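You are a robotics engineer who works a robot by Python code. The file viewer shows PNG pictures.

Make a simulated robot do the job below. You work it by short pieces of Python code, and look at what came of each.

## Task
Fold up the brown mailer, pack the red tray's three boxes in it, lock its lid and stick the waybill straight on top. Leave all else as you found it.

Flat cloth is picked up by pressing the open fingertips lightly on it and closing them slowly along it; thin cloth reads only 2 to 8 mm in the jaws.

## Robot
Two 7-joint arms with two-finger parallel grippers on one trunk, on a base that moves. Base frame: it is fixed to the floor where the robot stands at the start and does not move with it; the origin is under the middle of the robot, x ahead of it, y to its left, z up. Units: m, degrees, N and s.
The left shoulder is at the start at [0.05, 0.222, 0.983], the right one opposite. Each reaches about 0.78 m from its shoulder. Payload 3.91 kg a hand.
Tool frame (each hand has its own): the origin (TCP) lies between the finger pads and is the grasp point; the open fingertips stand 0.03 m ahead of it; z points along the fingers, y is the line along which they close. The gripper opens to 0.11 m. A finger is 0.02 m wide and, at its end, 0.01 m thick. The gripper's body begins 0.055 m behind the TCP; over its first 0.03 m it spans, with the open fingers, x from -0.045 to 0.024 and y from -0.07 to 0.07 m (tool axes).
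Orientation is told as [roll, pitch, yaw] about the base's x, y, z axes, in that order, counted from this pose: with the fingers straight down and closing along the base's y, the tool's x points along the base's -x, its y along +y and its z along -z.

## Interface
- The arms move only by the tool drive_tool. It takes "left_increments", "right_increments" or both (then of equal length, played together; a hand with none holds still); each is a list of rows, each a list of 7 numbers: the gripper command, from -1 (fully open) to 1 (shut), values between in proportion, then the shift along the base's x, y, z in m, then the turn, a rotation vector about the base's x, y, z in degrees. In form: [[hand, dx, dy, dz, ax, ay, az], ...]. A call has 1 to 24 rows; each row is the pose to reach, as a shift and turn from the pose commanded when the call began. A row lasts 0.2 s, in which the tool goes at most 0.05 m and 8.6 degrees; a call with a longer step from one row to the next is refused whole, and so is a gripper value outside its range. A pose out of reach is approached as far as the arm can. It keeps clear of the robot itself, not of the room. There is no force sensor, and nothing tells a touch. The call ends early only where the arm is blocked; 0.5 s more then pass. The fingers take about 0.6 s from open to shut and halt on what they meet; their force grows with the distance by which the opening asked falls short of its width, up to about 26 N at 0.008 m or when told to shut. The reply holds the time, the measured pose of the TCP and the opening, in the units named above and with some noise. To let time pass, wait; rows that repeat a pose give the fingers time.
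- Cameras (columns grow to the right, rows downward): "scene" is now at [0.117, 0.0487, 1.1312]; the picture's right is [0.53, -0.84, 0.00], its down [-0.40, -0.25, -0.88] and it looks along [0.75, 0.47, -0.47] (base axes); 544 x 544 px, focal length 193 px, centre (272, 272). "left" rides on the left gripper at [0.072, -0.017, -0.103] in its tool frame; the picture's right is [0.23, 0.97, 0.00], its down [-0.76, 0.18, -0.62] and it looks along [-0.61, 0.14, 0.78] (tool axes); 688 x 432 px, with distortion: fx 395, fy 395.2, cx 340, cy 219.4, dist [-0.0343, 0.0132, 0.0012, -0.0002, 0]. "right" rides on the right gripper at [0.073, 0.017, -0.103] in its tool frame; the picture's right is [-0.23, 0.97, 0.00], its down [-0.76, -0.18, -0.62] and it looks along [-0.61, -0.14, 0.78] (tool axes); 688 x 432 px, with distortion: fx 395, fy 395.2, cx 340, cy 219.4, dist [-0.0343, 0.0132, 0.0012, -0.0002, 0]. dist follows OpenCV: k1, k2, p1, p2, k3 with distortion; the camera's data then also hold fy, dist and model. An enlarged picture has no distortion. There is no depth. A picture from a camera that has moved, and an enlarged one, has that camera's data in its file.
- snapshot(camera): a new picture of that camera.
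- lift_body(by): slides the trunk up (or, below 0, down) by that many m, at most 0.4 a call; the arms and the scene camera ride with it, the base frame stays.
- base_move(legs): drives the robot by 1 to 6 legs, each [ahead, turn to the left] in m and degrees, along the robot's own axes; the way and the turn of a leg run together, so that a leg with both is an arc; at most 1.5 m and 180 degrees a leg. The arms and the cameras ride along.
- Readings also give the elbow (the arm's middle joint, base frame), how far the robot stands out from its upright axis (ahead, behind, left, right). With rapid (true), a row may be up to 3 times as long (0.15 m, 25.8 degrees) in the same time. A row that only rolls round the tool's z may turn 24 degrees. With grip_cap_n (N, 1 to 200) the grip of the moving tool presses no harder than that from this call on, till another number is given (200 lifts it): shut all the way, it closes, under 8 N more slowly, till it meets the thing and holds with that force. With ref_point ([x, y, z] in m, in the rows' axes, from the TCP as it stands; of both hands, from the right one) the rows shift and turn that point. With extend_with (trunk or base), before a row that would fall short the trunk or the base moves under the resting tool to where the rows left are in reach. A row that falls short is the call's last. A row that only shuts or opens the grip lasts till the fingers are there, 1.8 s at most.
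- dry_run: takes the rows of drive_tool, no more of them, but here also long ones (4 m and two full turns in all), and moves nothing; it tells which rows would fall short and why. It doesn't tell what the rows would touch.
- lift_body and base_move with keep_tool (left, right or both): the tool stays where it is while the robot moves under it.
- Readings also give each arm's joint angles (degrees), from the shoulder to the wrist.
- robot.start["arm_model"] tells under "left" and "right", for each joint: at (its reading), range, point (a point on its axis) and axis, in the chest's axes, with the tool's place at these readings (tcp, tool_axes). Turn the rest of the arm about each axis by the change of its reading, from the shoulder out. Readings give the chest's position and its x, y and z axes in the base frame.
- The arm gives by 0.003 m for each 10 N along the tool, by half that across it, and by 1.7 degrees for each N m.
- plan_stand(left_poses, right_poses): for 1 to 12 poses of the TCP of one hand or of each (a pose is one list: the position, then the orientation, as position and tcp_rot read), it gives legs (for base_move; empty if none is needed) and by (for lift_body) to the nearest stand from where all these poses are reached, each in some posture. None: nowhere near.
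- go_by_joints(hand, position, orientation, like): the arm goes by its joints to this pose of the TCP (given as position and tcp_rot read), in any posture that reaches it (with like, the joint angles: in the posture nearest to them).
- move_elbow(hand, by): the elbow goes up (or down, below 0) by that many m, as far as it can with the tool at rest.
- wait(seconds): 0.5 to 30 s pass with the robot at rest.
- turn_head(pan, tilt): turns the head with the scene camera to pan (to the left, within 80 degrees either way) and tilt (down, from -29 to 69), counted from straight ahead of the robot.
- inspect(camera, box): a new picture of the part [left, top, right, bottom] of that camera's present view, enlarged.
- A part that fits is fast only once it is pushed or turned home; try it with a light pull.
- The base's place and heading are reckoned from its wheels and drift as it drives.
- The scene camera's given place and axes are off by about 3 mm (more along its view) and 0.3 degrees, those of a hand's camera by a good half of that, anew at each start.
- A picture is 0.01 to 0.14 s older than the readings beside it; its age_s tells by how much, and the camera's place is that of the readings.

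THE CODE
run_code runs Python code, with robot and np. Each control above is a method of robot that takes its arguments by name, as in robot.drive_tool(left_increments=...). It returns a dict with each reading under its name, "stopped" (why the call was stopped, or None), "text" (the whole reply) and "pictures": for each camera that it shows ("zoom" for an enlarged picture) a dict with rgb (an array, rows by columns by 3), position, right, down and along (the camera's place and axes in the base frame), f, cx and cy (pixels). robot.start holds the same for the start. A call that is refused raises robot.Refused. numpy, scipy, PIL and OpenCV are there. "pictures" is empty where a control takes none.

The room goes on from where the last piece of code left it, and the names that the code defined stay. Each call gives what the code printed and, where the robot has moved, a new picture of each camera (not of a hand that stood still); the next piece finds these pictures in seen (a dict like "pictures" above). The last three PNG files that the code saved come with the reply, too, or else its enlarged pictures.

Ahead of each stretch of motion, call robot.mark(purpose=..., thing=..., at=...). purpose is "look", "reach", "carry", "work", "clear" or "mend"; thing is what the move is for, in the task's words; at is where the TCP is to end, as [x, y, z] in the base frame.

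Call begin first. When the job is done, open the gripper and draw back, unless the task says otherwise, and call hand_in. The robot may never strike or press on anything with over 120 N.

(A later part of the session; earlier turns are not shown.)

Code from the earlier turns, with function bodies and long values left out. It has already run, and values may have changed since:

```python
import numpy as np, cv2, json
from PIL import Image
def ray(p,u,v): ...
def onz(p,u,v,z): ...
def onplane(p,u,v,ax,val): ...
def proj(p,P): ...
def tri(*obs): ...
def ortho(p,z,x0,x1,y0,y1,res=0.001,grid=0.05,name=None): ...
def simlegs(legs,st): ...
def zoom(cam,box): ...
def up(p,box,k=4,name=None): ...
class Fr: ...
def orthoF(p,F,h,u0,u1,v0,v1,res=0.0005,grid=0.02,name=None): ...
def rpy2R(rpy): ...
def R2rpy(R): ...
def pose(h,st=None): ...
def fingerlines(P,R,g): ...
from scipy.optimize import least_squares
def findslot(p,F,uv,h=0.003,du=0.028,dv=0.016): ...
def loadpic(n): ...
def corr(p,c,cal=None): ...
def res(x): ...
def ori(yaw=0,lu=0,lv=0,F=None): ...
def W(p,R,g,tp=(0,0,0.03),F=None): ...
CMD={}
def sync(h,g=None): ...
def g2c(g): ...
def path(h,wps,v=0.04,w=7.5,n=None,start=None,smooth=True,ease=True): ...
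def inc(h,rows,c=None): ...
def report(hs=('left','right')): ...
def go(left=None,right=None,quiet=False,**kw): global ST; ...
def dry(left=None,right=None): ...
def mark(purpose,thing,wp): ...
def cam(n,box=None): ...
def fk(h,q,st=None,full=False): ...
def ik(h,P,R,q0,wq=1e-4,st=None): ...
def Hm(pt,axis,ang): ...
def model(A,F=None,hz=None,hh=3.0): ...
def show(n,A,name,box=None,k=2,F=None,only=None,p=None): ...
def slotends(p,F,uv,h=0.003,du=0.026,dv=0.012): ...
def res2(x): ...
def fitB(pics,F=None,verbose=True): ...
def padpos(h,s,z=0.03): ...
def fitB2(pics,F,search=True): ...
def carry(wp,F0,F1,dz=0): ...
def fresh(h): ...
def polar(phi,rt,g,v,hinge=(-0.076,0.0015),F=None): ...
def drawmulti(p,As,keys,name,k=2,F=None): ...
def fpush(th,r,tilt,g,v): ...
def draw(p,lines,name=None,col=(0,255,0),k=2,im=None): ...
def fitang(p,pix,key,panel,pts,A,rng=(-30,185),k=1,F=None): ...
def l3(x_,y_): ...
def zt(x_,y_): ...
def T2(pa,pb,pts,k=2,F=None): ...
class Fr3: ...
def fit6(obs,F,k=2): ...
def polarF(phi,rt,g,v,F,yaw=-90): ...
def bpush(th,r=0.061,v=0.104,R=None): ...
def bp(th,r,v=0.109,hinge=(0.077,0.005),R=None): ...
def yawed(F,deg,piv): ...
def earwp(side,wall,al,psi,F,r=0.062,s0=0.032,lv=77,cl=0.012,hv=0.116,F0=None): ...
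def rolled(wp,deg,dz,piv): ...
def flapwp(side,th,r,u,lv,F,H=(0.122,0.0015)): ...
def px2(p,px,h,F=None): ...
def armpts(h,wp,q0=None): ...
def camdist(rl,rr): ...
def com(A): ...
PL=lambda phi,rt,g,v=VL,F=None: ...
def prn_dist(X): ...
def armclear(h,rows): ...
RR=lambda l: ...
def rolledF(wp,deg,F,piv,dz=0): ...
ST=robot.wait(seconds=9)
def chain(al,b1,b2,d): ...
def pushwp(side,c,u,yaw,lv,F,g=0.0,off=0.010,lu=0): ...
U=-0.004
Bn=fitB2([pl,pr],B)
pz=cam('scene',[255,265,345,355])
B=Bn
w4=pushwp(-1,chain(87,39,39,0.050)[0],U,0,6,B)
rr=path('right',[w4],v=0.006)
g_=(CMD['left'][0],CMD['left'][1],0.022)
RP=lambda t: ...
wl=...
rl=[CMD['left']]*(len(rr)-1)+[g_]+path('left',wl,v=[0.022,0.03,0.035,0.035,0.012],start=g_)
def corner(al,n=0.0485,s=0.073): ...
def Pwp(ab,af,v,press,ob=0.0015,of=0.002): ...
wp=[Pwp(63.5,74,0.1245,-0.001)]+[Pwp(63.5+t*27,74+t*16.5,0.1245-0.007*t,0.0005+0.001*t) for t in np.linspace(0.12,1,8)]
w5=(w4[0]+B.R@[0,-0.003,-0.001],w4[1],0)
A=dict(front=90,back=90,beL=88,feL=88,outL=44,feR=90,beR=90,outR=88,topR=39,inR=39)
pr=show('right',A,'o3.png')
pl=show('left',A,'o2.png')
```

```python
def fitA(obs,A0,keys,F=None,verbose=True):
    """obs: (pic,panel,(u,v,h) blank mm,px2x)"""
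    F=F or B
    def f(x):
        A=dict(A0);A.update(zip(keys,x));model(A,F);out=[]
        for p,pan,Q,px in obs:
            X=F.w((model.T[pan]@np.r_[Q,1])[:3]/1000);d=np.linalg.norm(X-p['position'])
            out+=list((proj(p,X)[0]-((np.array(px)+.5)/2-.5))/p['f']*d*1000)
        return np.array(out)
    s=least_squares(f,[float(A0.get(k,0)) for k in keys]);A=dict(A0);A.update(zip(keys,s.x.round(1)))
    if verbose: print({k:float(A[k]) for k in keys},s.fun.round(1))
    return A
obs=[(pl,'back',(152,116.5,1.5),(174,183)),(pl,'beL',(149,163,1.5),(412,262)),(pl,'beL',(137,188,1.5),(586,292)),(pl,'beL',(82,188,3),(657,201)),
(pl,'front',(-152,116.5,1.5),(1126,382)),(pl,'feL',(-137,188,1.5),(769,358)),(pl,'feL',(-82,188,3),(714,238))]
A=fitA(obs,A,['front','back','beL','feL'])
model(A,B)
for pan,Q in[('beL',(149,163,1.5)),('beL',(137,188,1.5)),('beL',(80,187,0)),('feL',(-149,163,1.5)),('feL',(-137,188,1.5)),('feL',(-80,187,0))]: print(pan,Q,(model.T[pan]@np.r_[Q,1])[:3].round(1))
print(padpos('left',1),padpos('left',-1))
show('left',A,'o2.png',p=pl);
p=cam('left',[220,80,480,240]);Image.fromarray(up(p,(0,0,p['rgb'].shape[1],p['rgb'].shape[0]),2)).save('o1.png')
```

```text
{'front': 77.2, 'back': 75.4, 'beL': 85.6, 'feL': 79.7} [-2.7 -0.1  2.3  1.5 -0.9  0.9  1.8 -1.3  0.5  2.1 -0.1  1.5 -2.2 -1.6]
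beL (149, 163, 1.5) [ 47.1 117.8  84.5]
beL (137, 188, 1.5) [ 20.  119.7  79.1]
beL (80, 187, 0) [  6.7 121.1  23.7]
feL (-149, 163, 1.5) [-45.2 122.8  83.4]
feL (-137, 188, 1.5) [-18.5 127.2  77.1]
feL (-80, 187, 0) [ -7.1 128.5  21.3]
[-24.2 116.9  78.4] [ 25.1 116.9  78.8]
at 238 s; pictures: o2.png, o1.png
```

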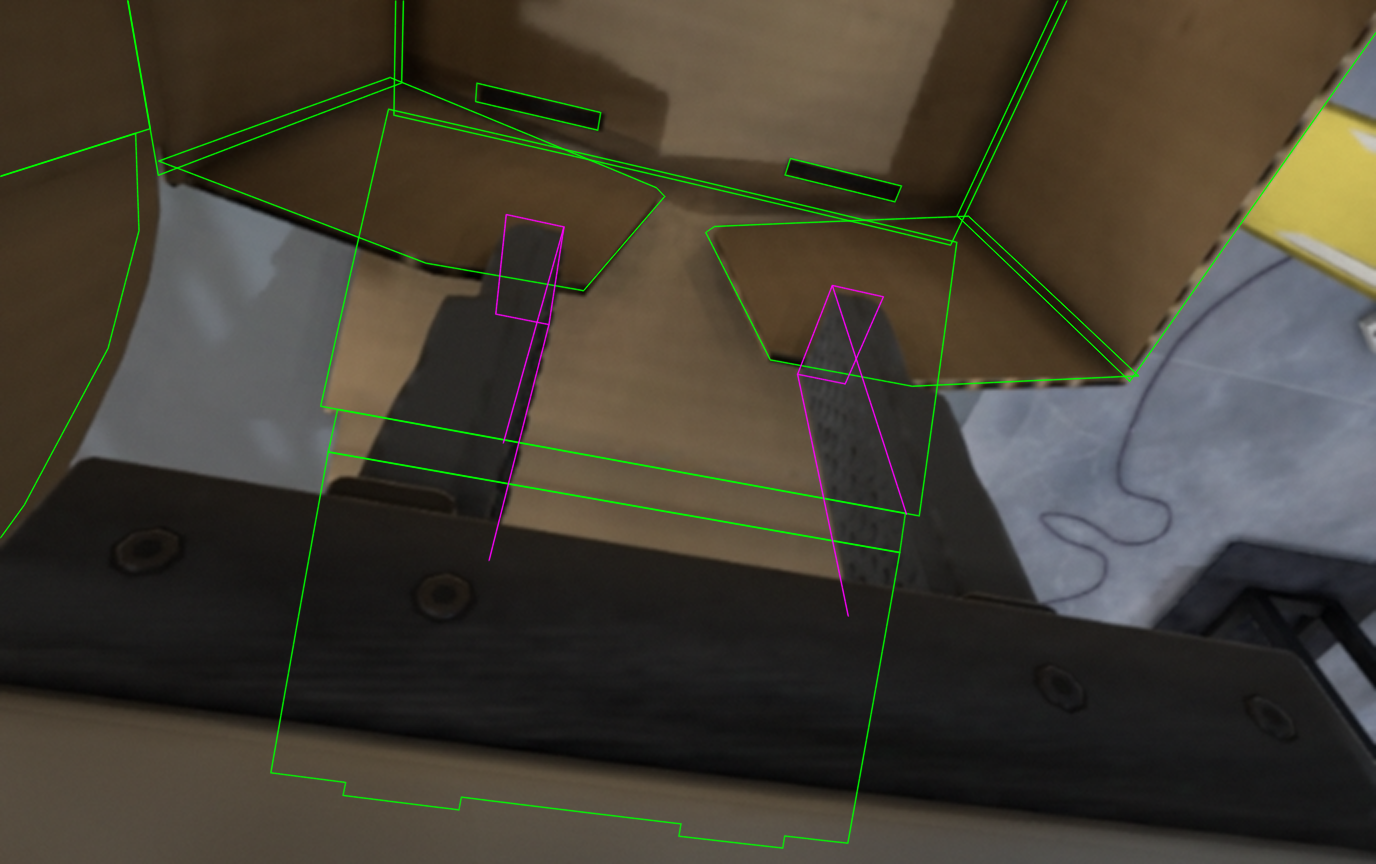

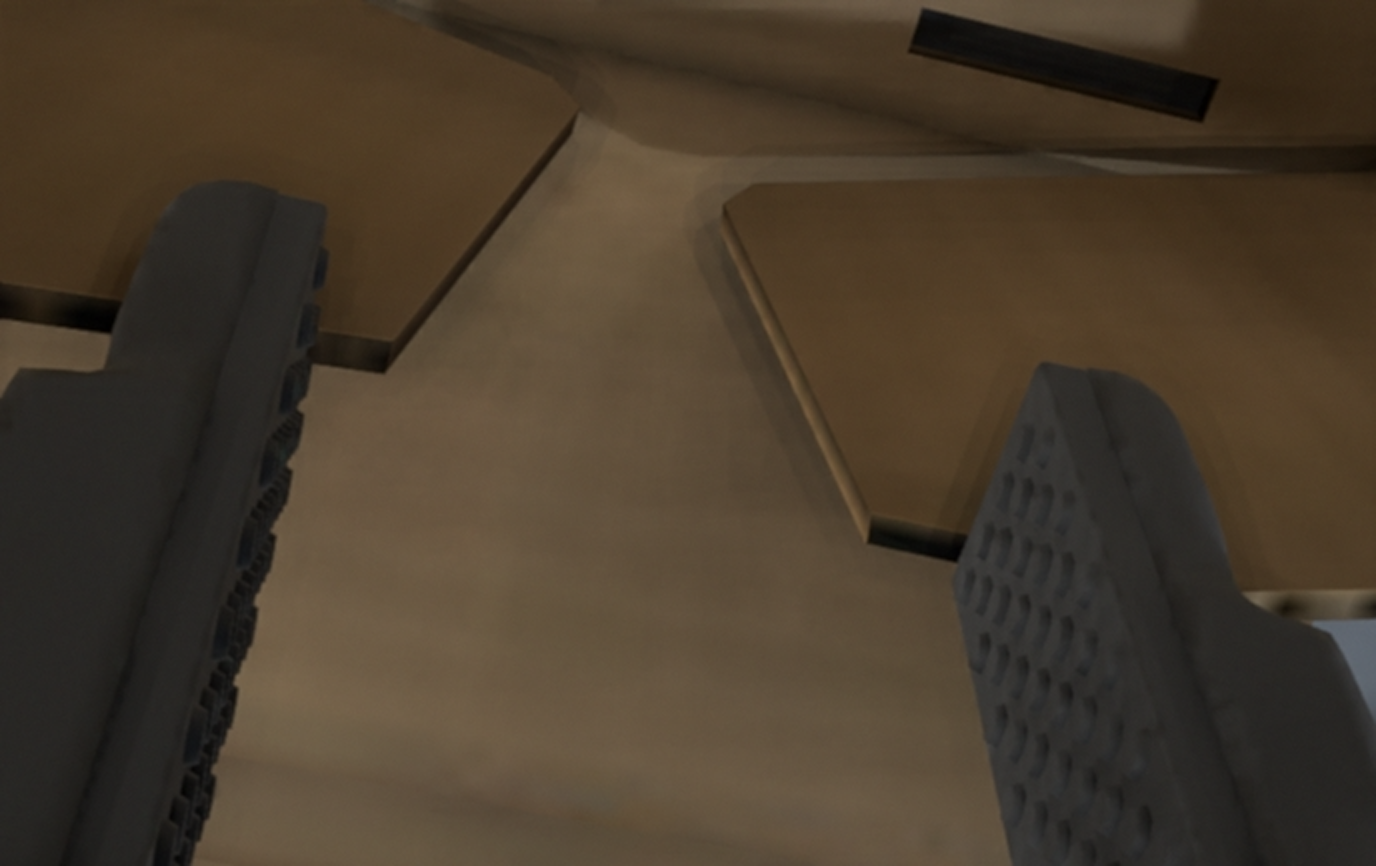

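```python
wp=[]
for t in np.linspace(0.15,1,7):
    ub,hb=corner(75.4+t*14.8,0.066,0.0645);uf,hf=corner(77.2+t*13,0.0655,0.0645)
    ub-=0.003;uf=-(uf-0.002)
    wp.append(W([(ub+uf)/2,0.1175-0.0035*t,(hb+hf)/2-0.0065+0.001*t],RP(0),ub-uf))
for w in wp: print((B.l(w[0]+w[1]@[0,0,.03])*1000).round(1),round(w[2]*1000,1))
mark('work','left ears of the mailer (drawing the long walls upright)',wp[-1])
go(left=wp)
A=dict(front=90,back=90,beL=90,feL=88,outL=44,feR=90,beR=90,outR=88,topR=39,inR=39)
ps=show('scene',A,'o1.png',box=[170,200,380,410]);pl=show('left',A,'o2.png')
```

```text
[  0.3 117.   71.6] 44.2
[  0.1 116.5  69.9] 39.0
[ -0.1 116.   68.1] 33.9
[ -0.3 115.5  66.3] 29.0
[ -0.4 115.   64.4] 24.2
[ -0.6 114.5  62.4] 19.5
[ -0.7 114.   60.3] 15.1
left tip(box mm) [ -1.1 113.3  68.1] err(box mm) [-0.5 -0.8  7.8] rot err [ 0.2 -0.4  0.1] gap 0.0139 q [80.4, 37.4, -89.7, 110.4, -99.5, 87.5, -17.2]
right tip(box mm) [ -3.6 -83.1 102.1] err(box mm) [0.4 1.8 2.8] rot err [0.  0.  0.1] gap 0.0 q [110.7, 29.3, -119.2, 110.9, -76.8, 60.9, -105.8]
at 240 s; pictures: scene, left, o1.png, o2.png
```

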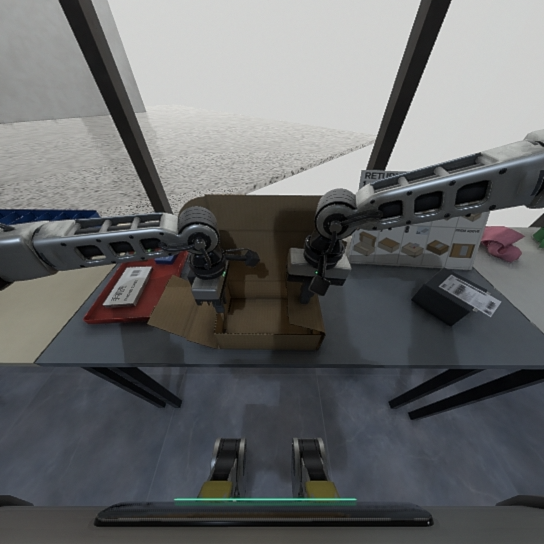

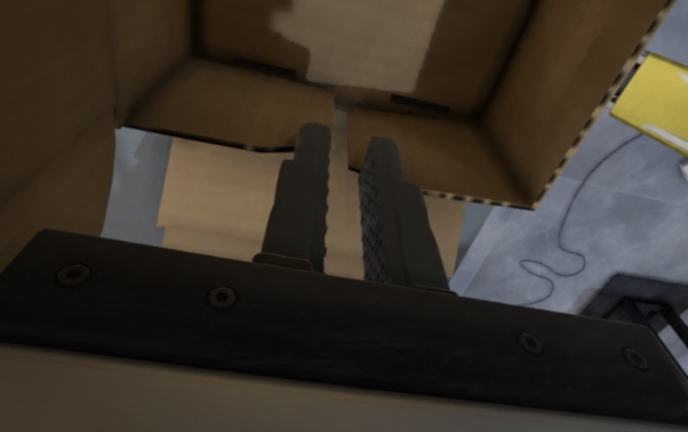

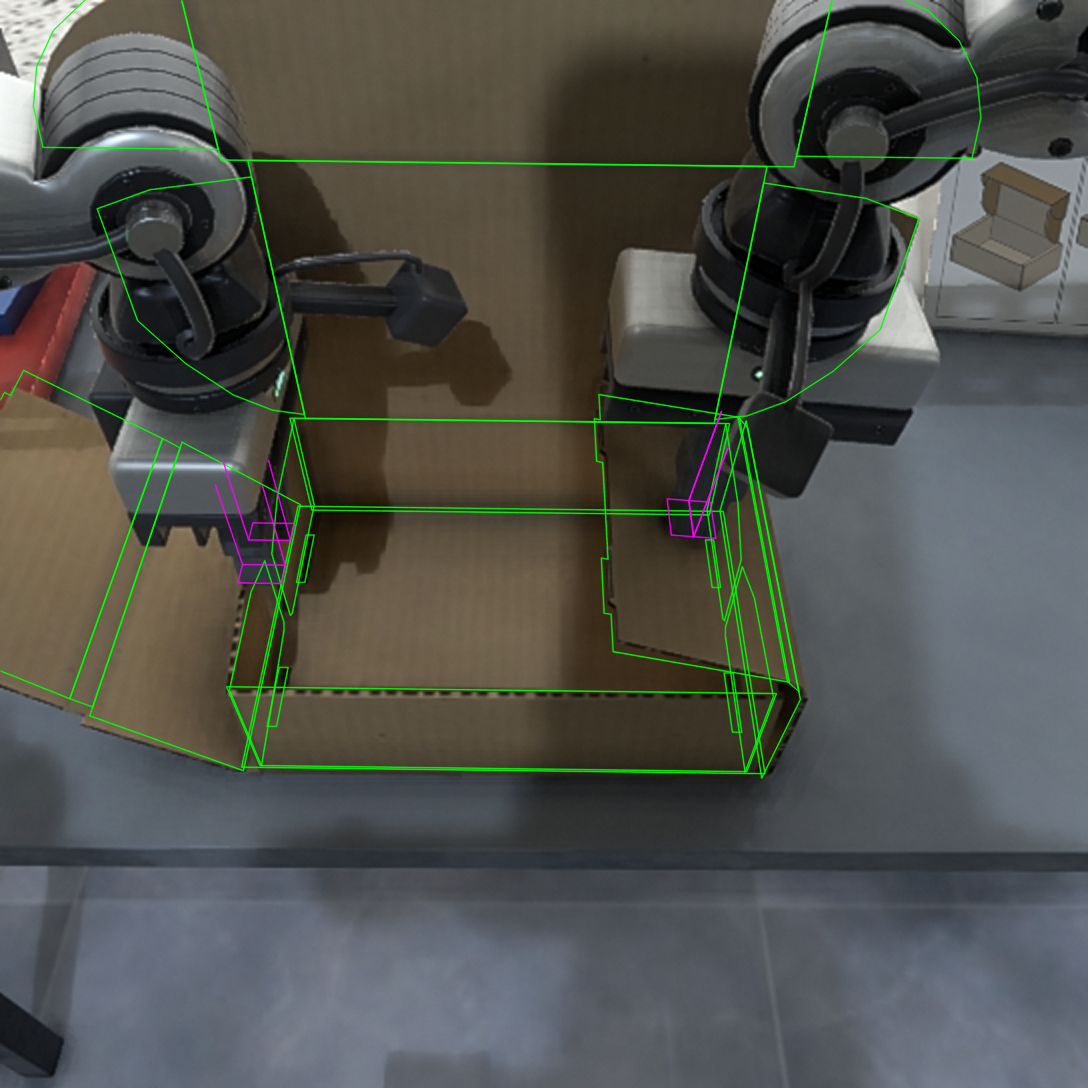

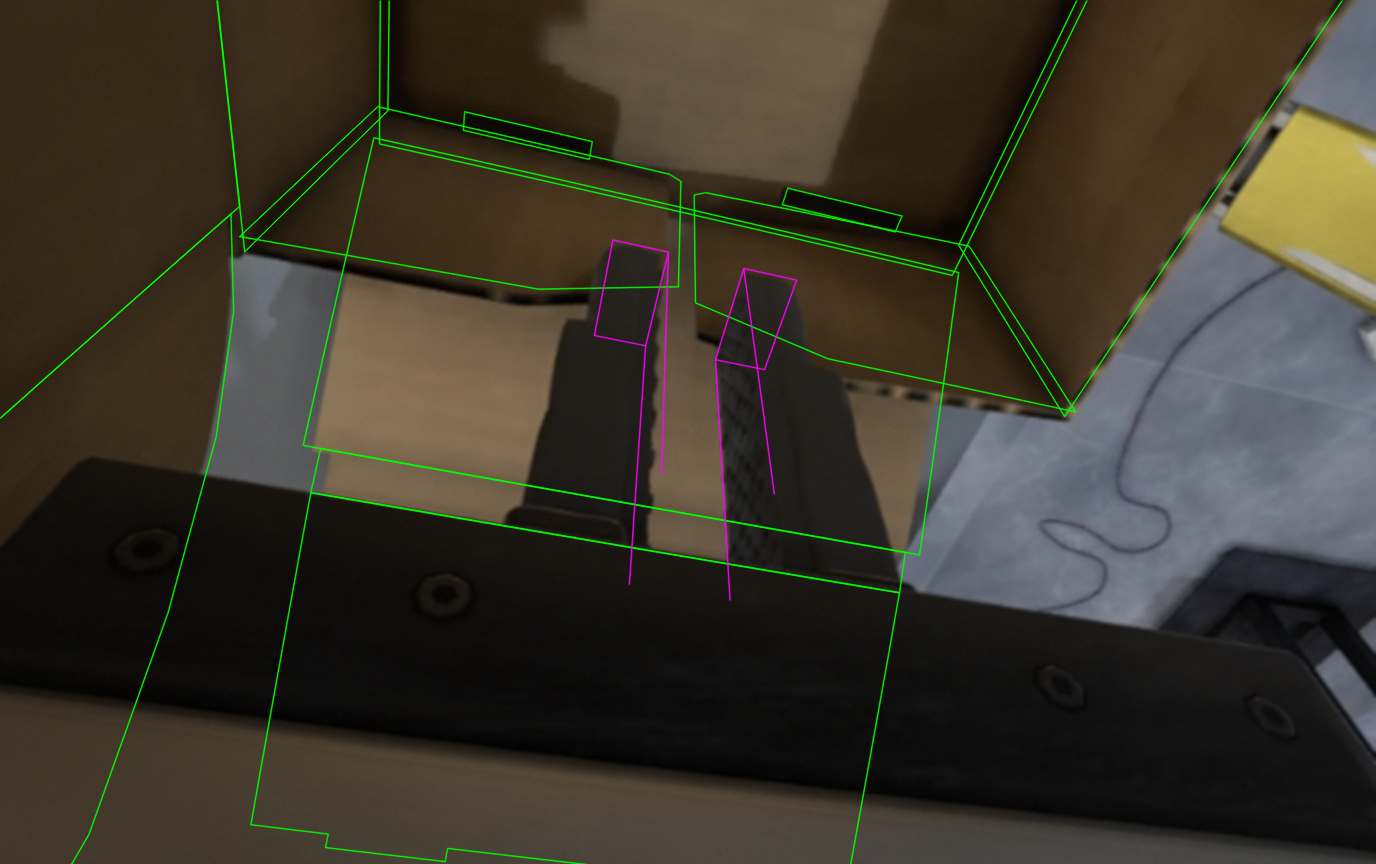

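```python
def strad(side,vi,vo,h,u=U,lv=0,lu=0,dv=0,dh=0,F=None,g=None):
    F=F or B
    return W([u,side*(vi+vo)/2000+dv,h/1000+dh],ori(0,lu,side*lv,F),(vo-vi)/1000 if g is None else g,F=F)
tab=[(74,103,101,4),(65,127,98,1),(62,131,90,0),(62,131,79,0),(63,130,67,0),(67,129,55,0),(74,127.5,43,0),(84,126.5,33,0),(95,126,27,0),(103,125.5,24,0)]
rr=[strad(-1,a,b,h,lv=l,dv=-0.002,dh=-0.0025) for a,b,h,l in tab]
dry(right=rr)
mark('work','right inner wall of the mailer',rr[-1]);go(right=rr)
A=dict(front=89,back=89,beL=90,feL=86,outL=38,feR=90,beR=90,outR=89,topR=84,inR=88)
pz=cam('scene',[255,265,345,355]);Image.fromarray(up(pz,(0,0,544,544),2)).save('o1.png');pr=show('right',A,'o3.png');print(padpos('right',1),padpos('right',-1))
```

```text
every row is in reach
left tip(box mm) [ -1.  113.1  67.8] err(box mm) [-0.6 -1.   7.5] rot err [ 0.1 -0.7  0.2] gap 0.0135 q [81.8, 37.4, -91.1, 110.4, -98.8, 86.6, -17.0]
right tip(box mm) [  -4.4 -110.6   30.9] err(box mm) [-0.5  5.1  9.4] rot err [ 1.1 -0.2  0.1] gap 0.0269 q [105.3, 27.0, -126.8, 109.1, -85.5, 56.7, -103.2]
[ -4.5 -97.1  31.2] [  -4.4 -124.    30.6]
at 242 s; pictures: scene, right, o1.png, o3.png
```

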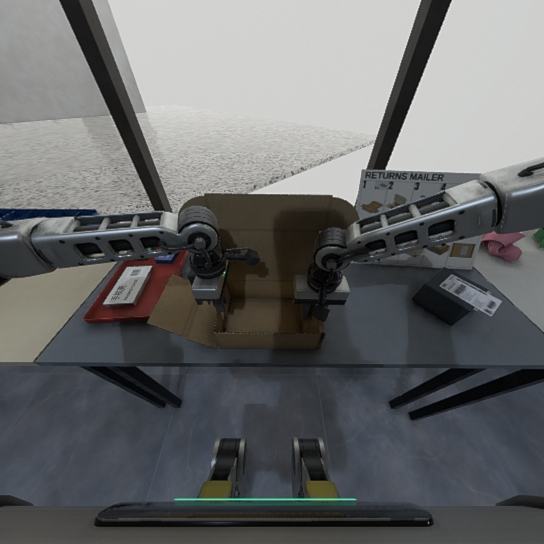

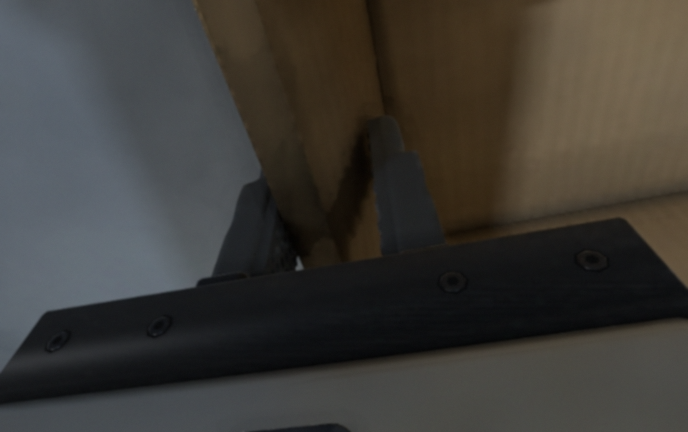

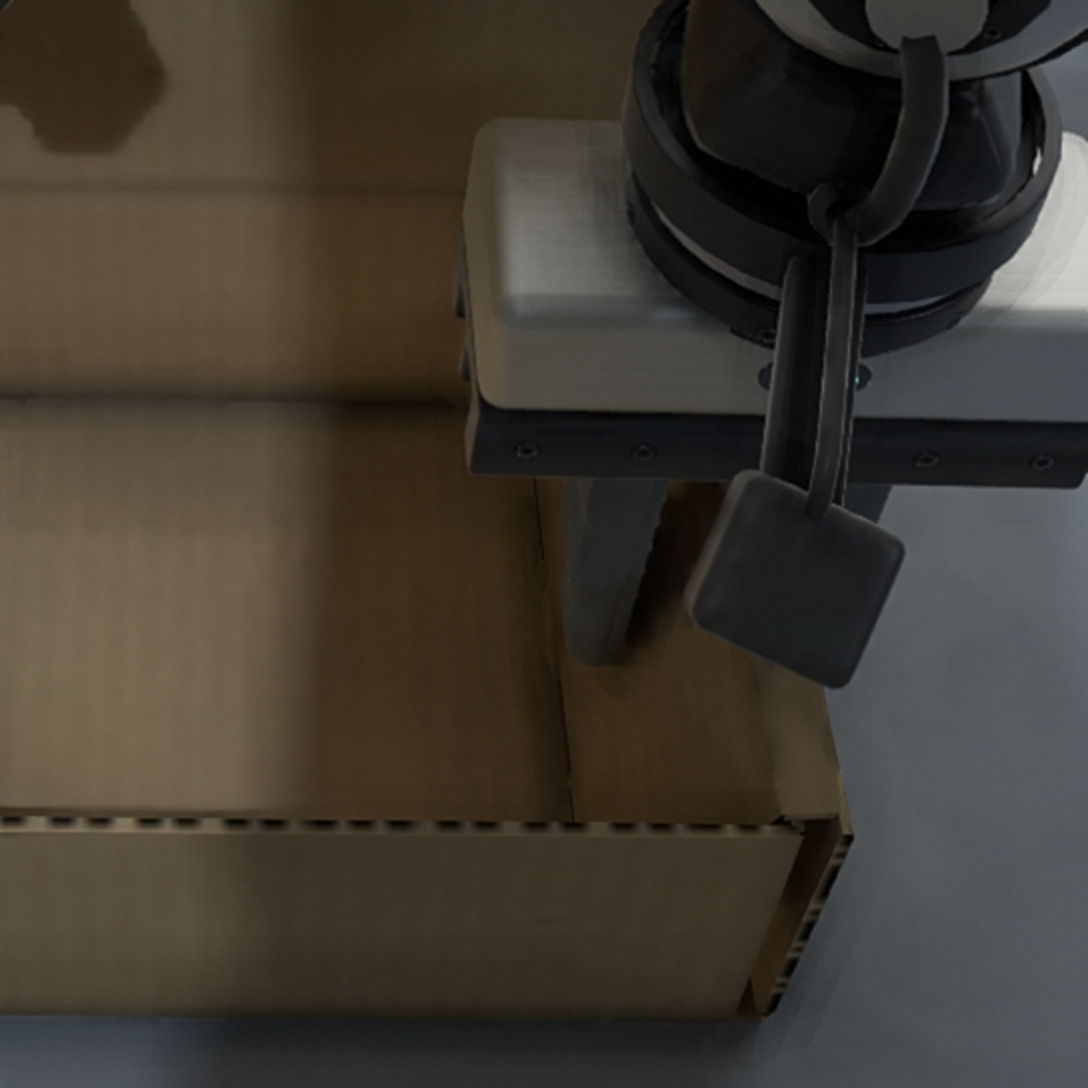

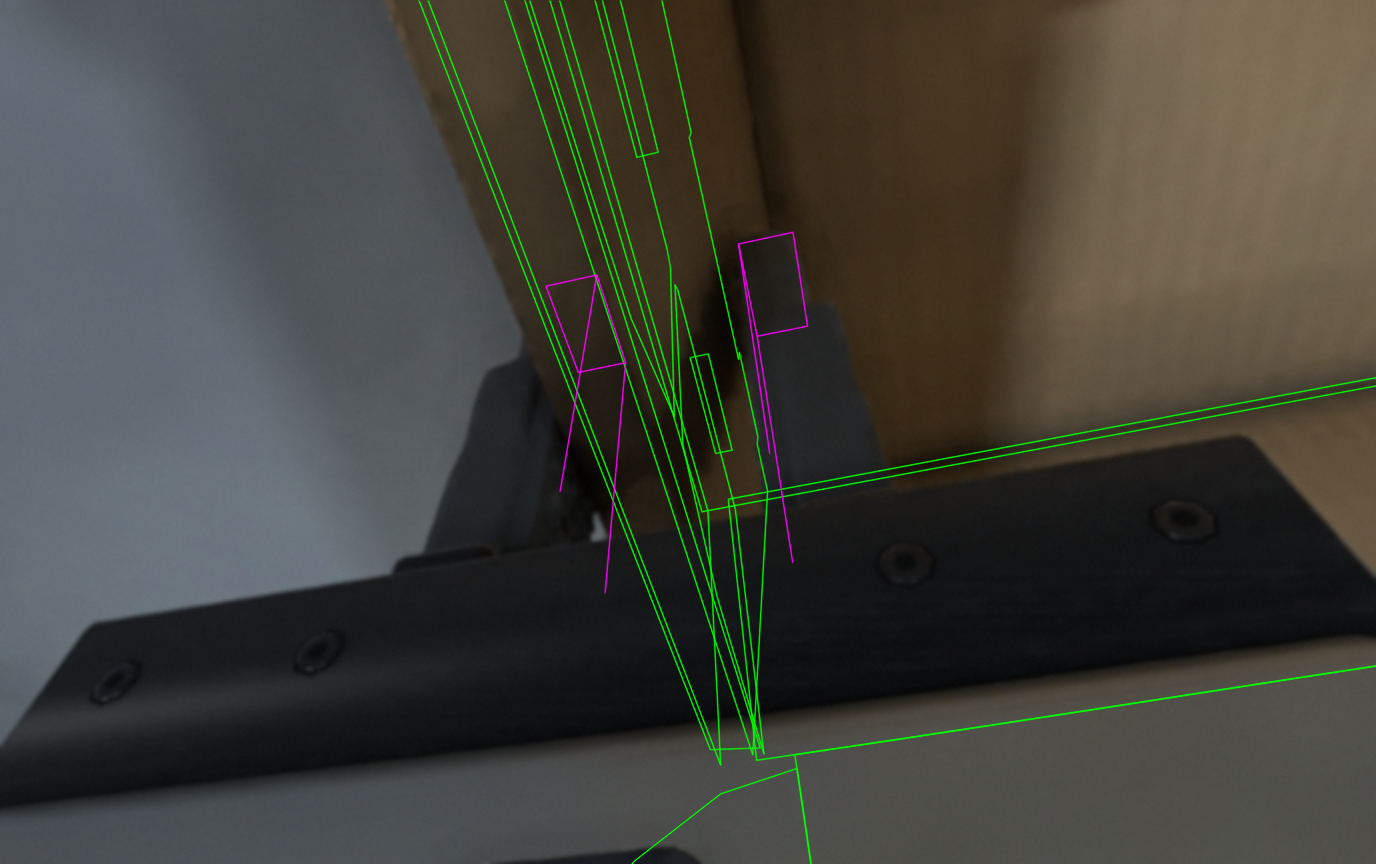

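```python
rr=[strad(-1,103,125.5,29.5,dv=-0.002,dh=-0.0025),strad(-1,105,125,34.5,dv=-0.002,dh=-0.0025),strad(-1,109,124,35,dv=-0.002,dh=-0.0025),strad(-1,110,123.5,35,dv=-0.002,dh=-0.0025,g=0.0095),strad(-1,110,123.5,35,dv=-0.002,dh=-0.0025,g=0.0095)]
mark('work','right inner wall of the mailer',rr[-1]);go(right=rr)
print(ST['text'][:0])
A=dict(front=89,back=89,beL=90,feL=86,outL=38,feR=90,beR=90,outR=90,topR=90,inR=90)
pz=cam('scene',[275,285,345,355]);Image.fromarray(up(pz,(0,0,544,544),2)).save('o1.png');pr=cam('right');Image.fromarray(up(pr,(0,0,688,432),2)).save('o2.png');print(padpos('right',1),padpos('right',-1))
```

```text
left tip(box mm) [ -1.2 112.3  67.6] err(box mm) [-0.6 -1.8  7.3] rot err [ 0.2 -0.3  0.2] gap 0.0134 q [81.9, 37.4, -91.0, 110.4, -98.4, 86.7, -17.2]
right tip(box mm) [  -5.1 -117.1   33.6] err(box mm) [-1.   1.6  1.1] rot err [-0.   0.1  0.1] gap 0.0123 q [106.0, 27.5, -126.8, 109.4, -84.8, 58.2, -103.8]

[  -5.1 -111.    33.6] [  -5.1 -123.3   33.6]
at 244 s; pictures: scene, right, o1.png, o2.png
```

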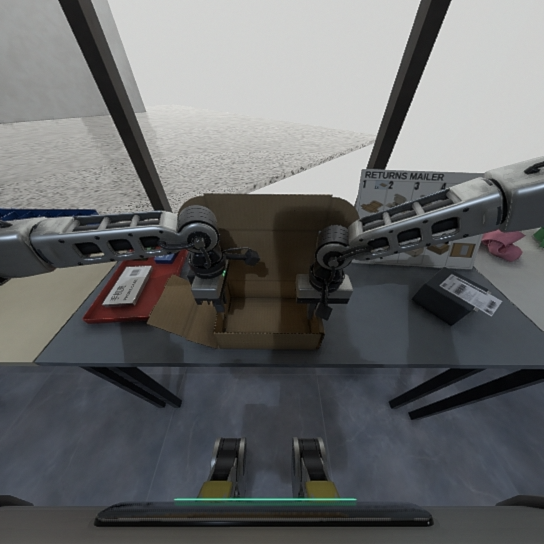

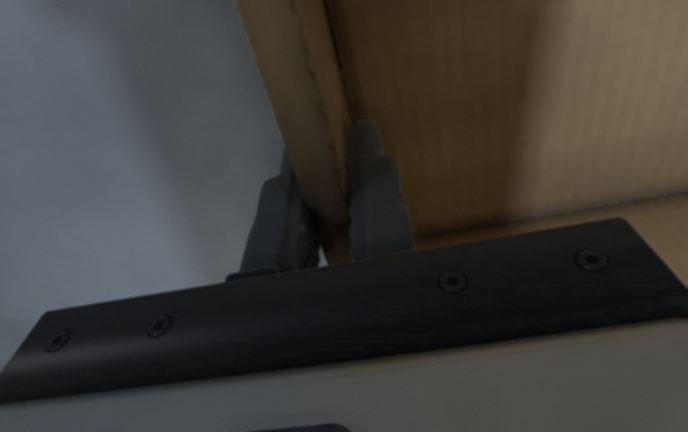

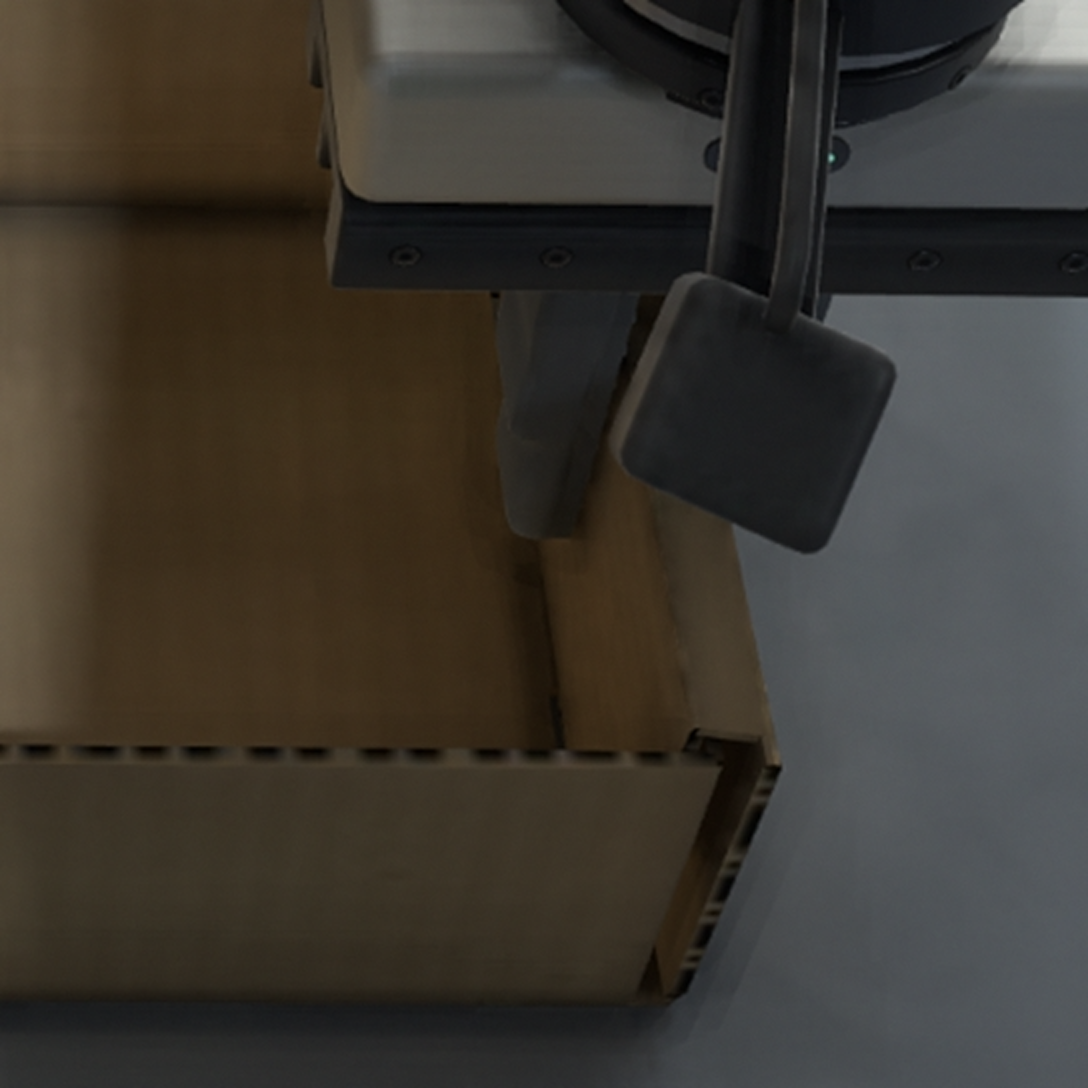

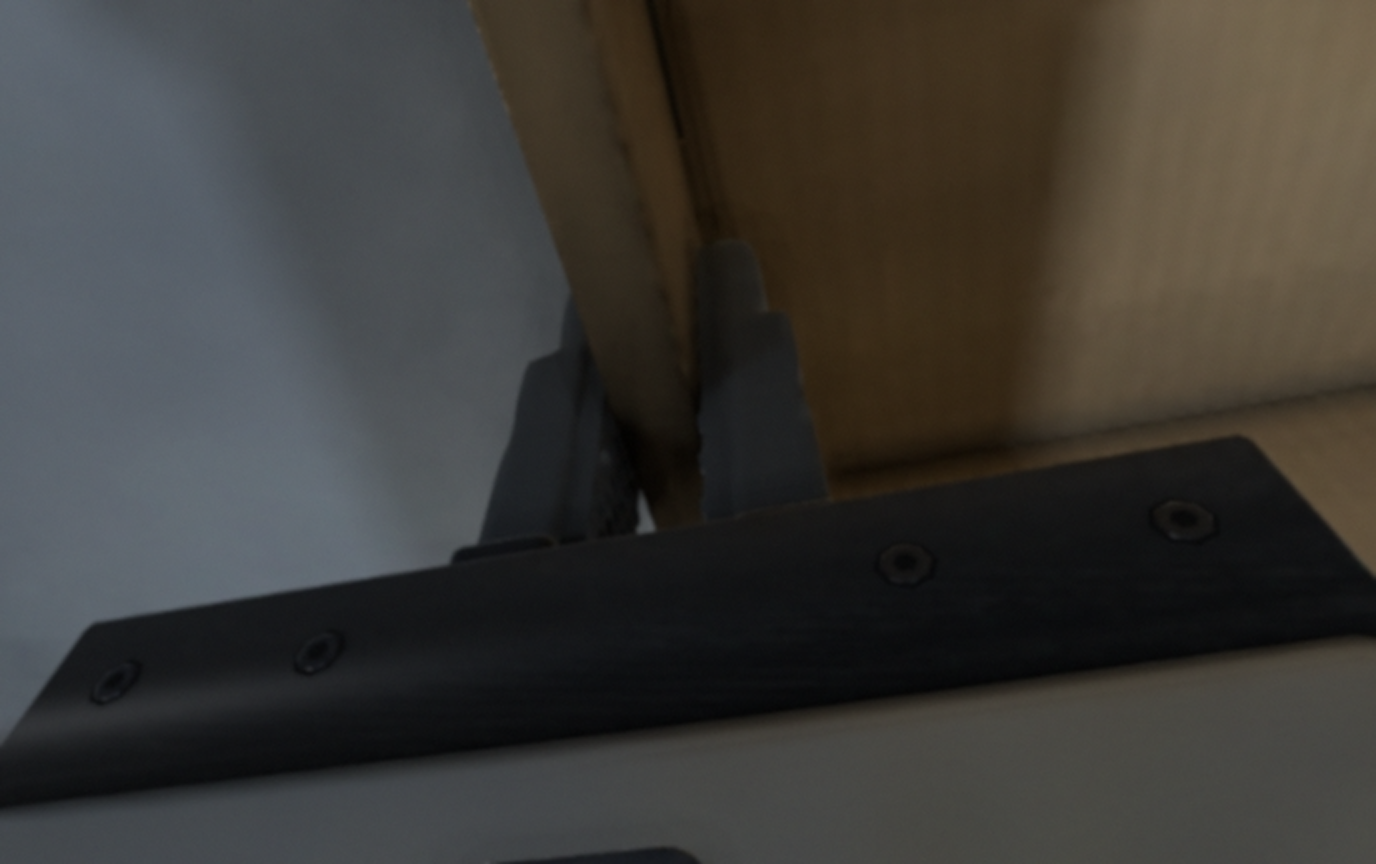

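```python
def bright(p,name,k=2,gam=0.55):
    im=up(p,(0,0,p['rgb'].shape[1],p['rgb'].shape[0]),k).astype(float);im=im/np.percentile(im,99.5);im=(np.clip(im,0,1)**gam*255).astype(np.uint8);Image.fromarray(im).save(name);return im
p1=cam('right',[270,0,400,130]);bright(p1,'o1.png')
p2=cam('scene',[300,312,332,352]);bright(p2,'o2.png')
pl=cam('left');bright(pl,'o3.png');
```

```text
at 244 s; pictures: o1.png, o2.png, o3.png
```

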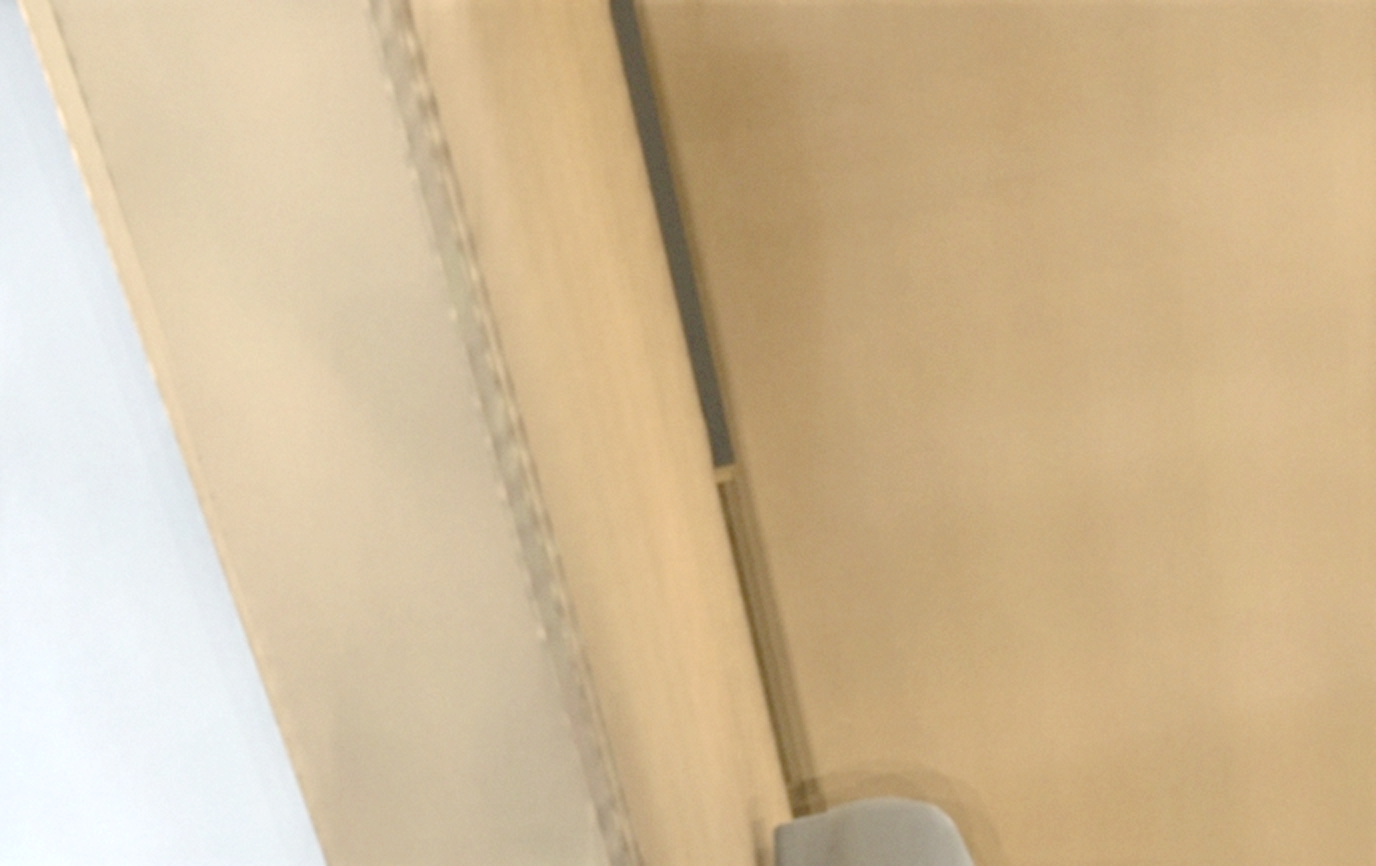

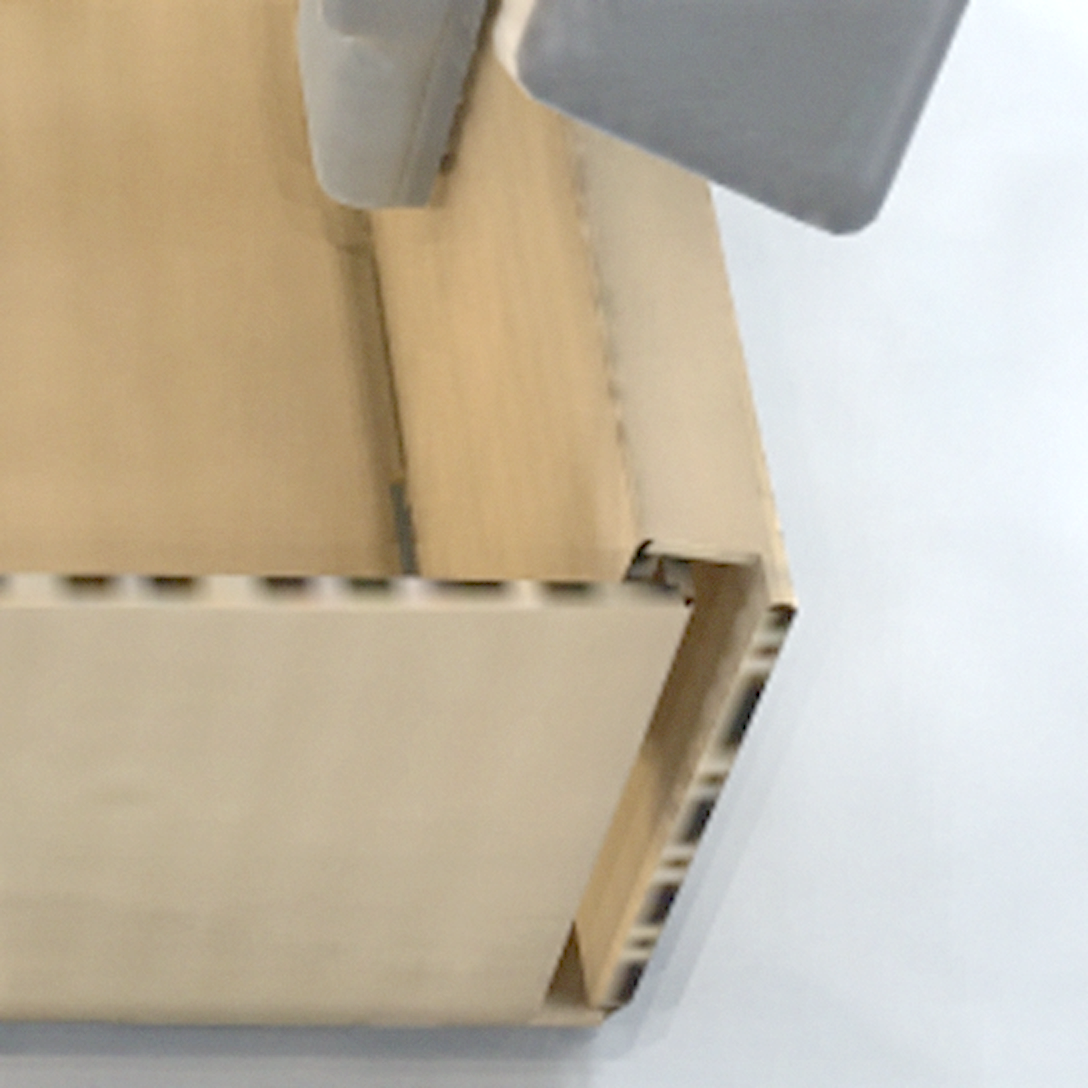

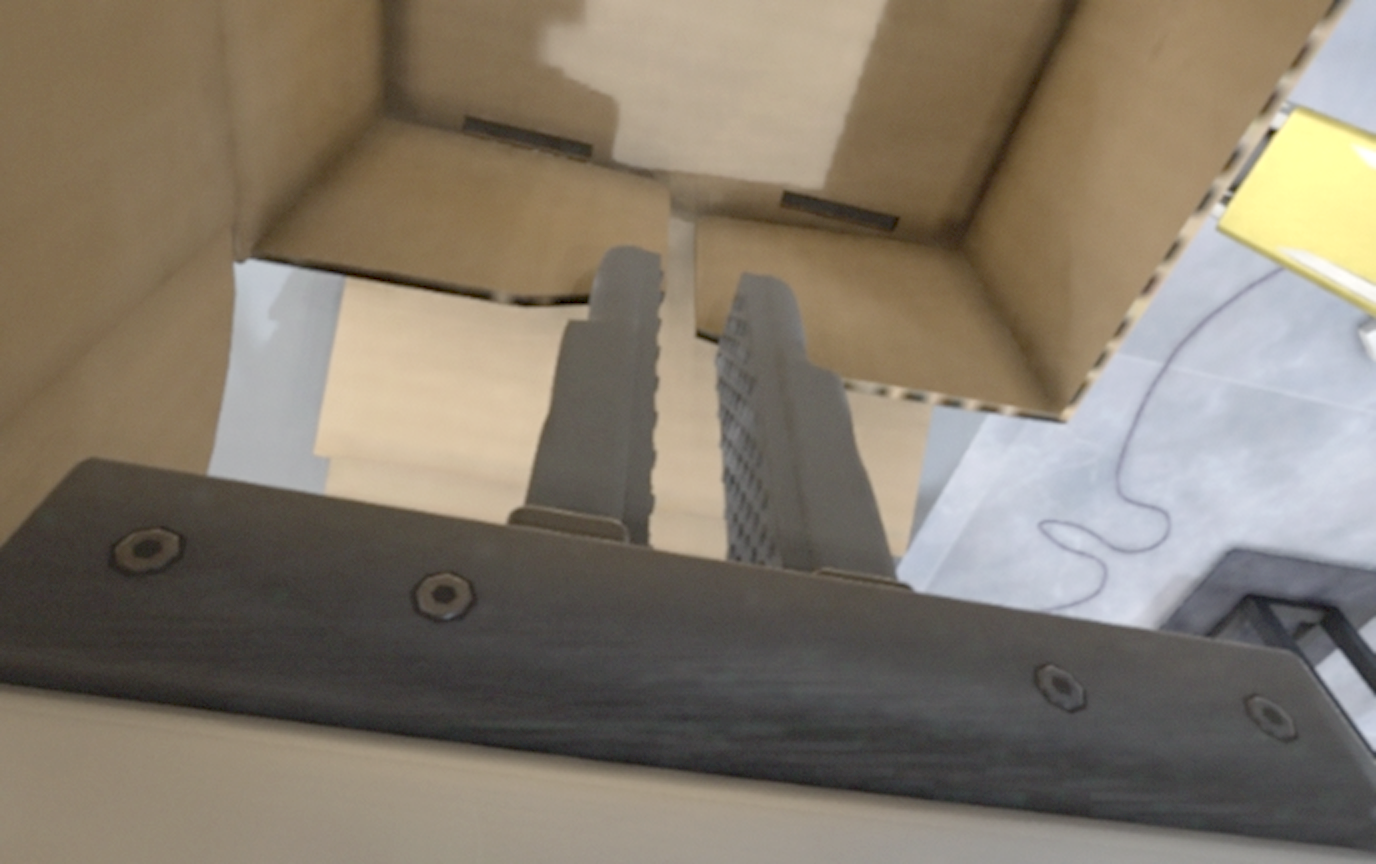

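```python
rr=[strad(-1,110,123.5,h,dv=-0.0015,dh=-0.0025,g=0.0095) for h in(31,27,23)]
mark('work','right inner wall of the mailer (pressing its top down)',rr[-1]);go(right=rr)
p1=cam('right',[270,0,400,130]);bright(p1,'o1.png')
p2=cam('scene',[300,312,332,352]);bright(p2,'o2.png');
```

```text
left tip(box mm) [ -1.3 112.1  67.7] err(box mm) [-0.7 -1.9  7.4] rot err [-0.  -0.3 -0. ] gap 0.0134 q [81.8, 37.4, -91.0, 110.4, -98.5, 86.6, -17.2]
right tip(box mm) [  -3.8 -117.8   27.5] err(box mm) [0.1 0.5 7. ] rot err [-0.2 -0.2  0.2] gap 0.0129 q [105.0, 26.9, -127.2, 108.8, -86.0, 57.6, -103.4]
at 245 s; pictures: scene, right, o1.png, o2.png
```

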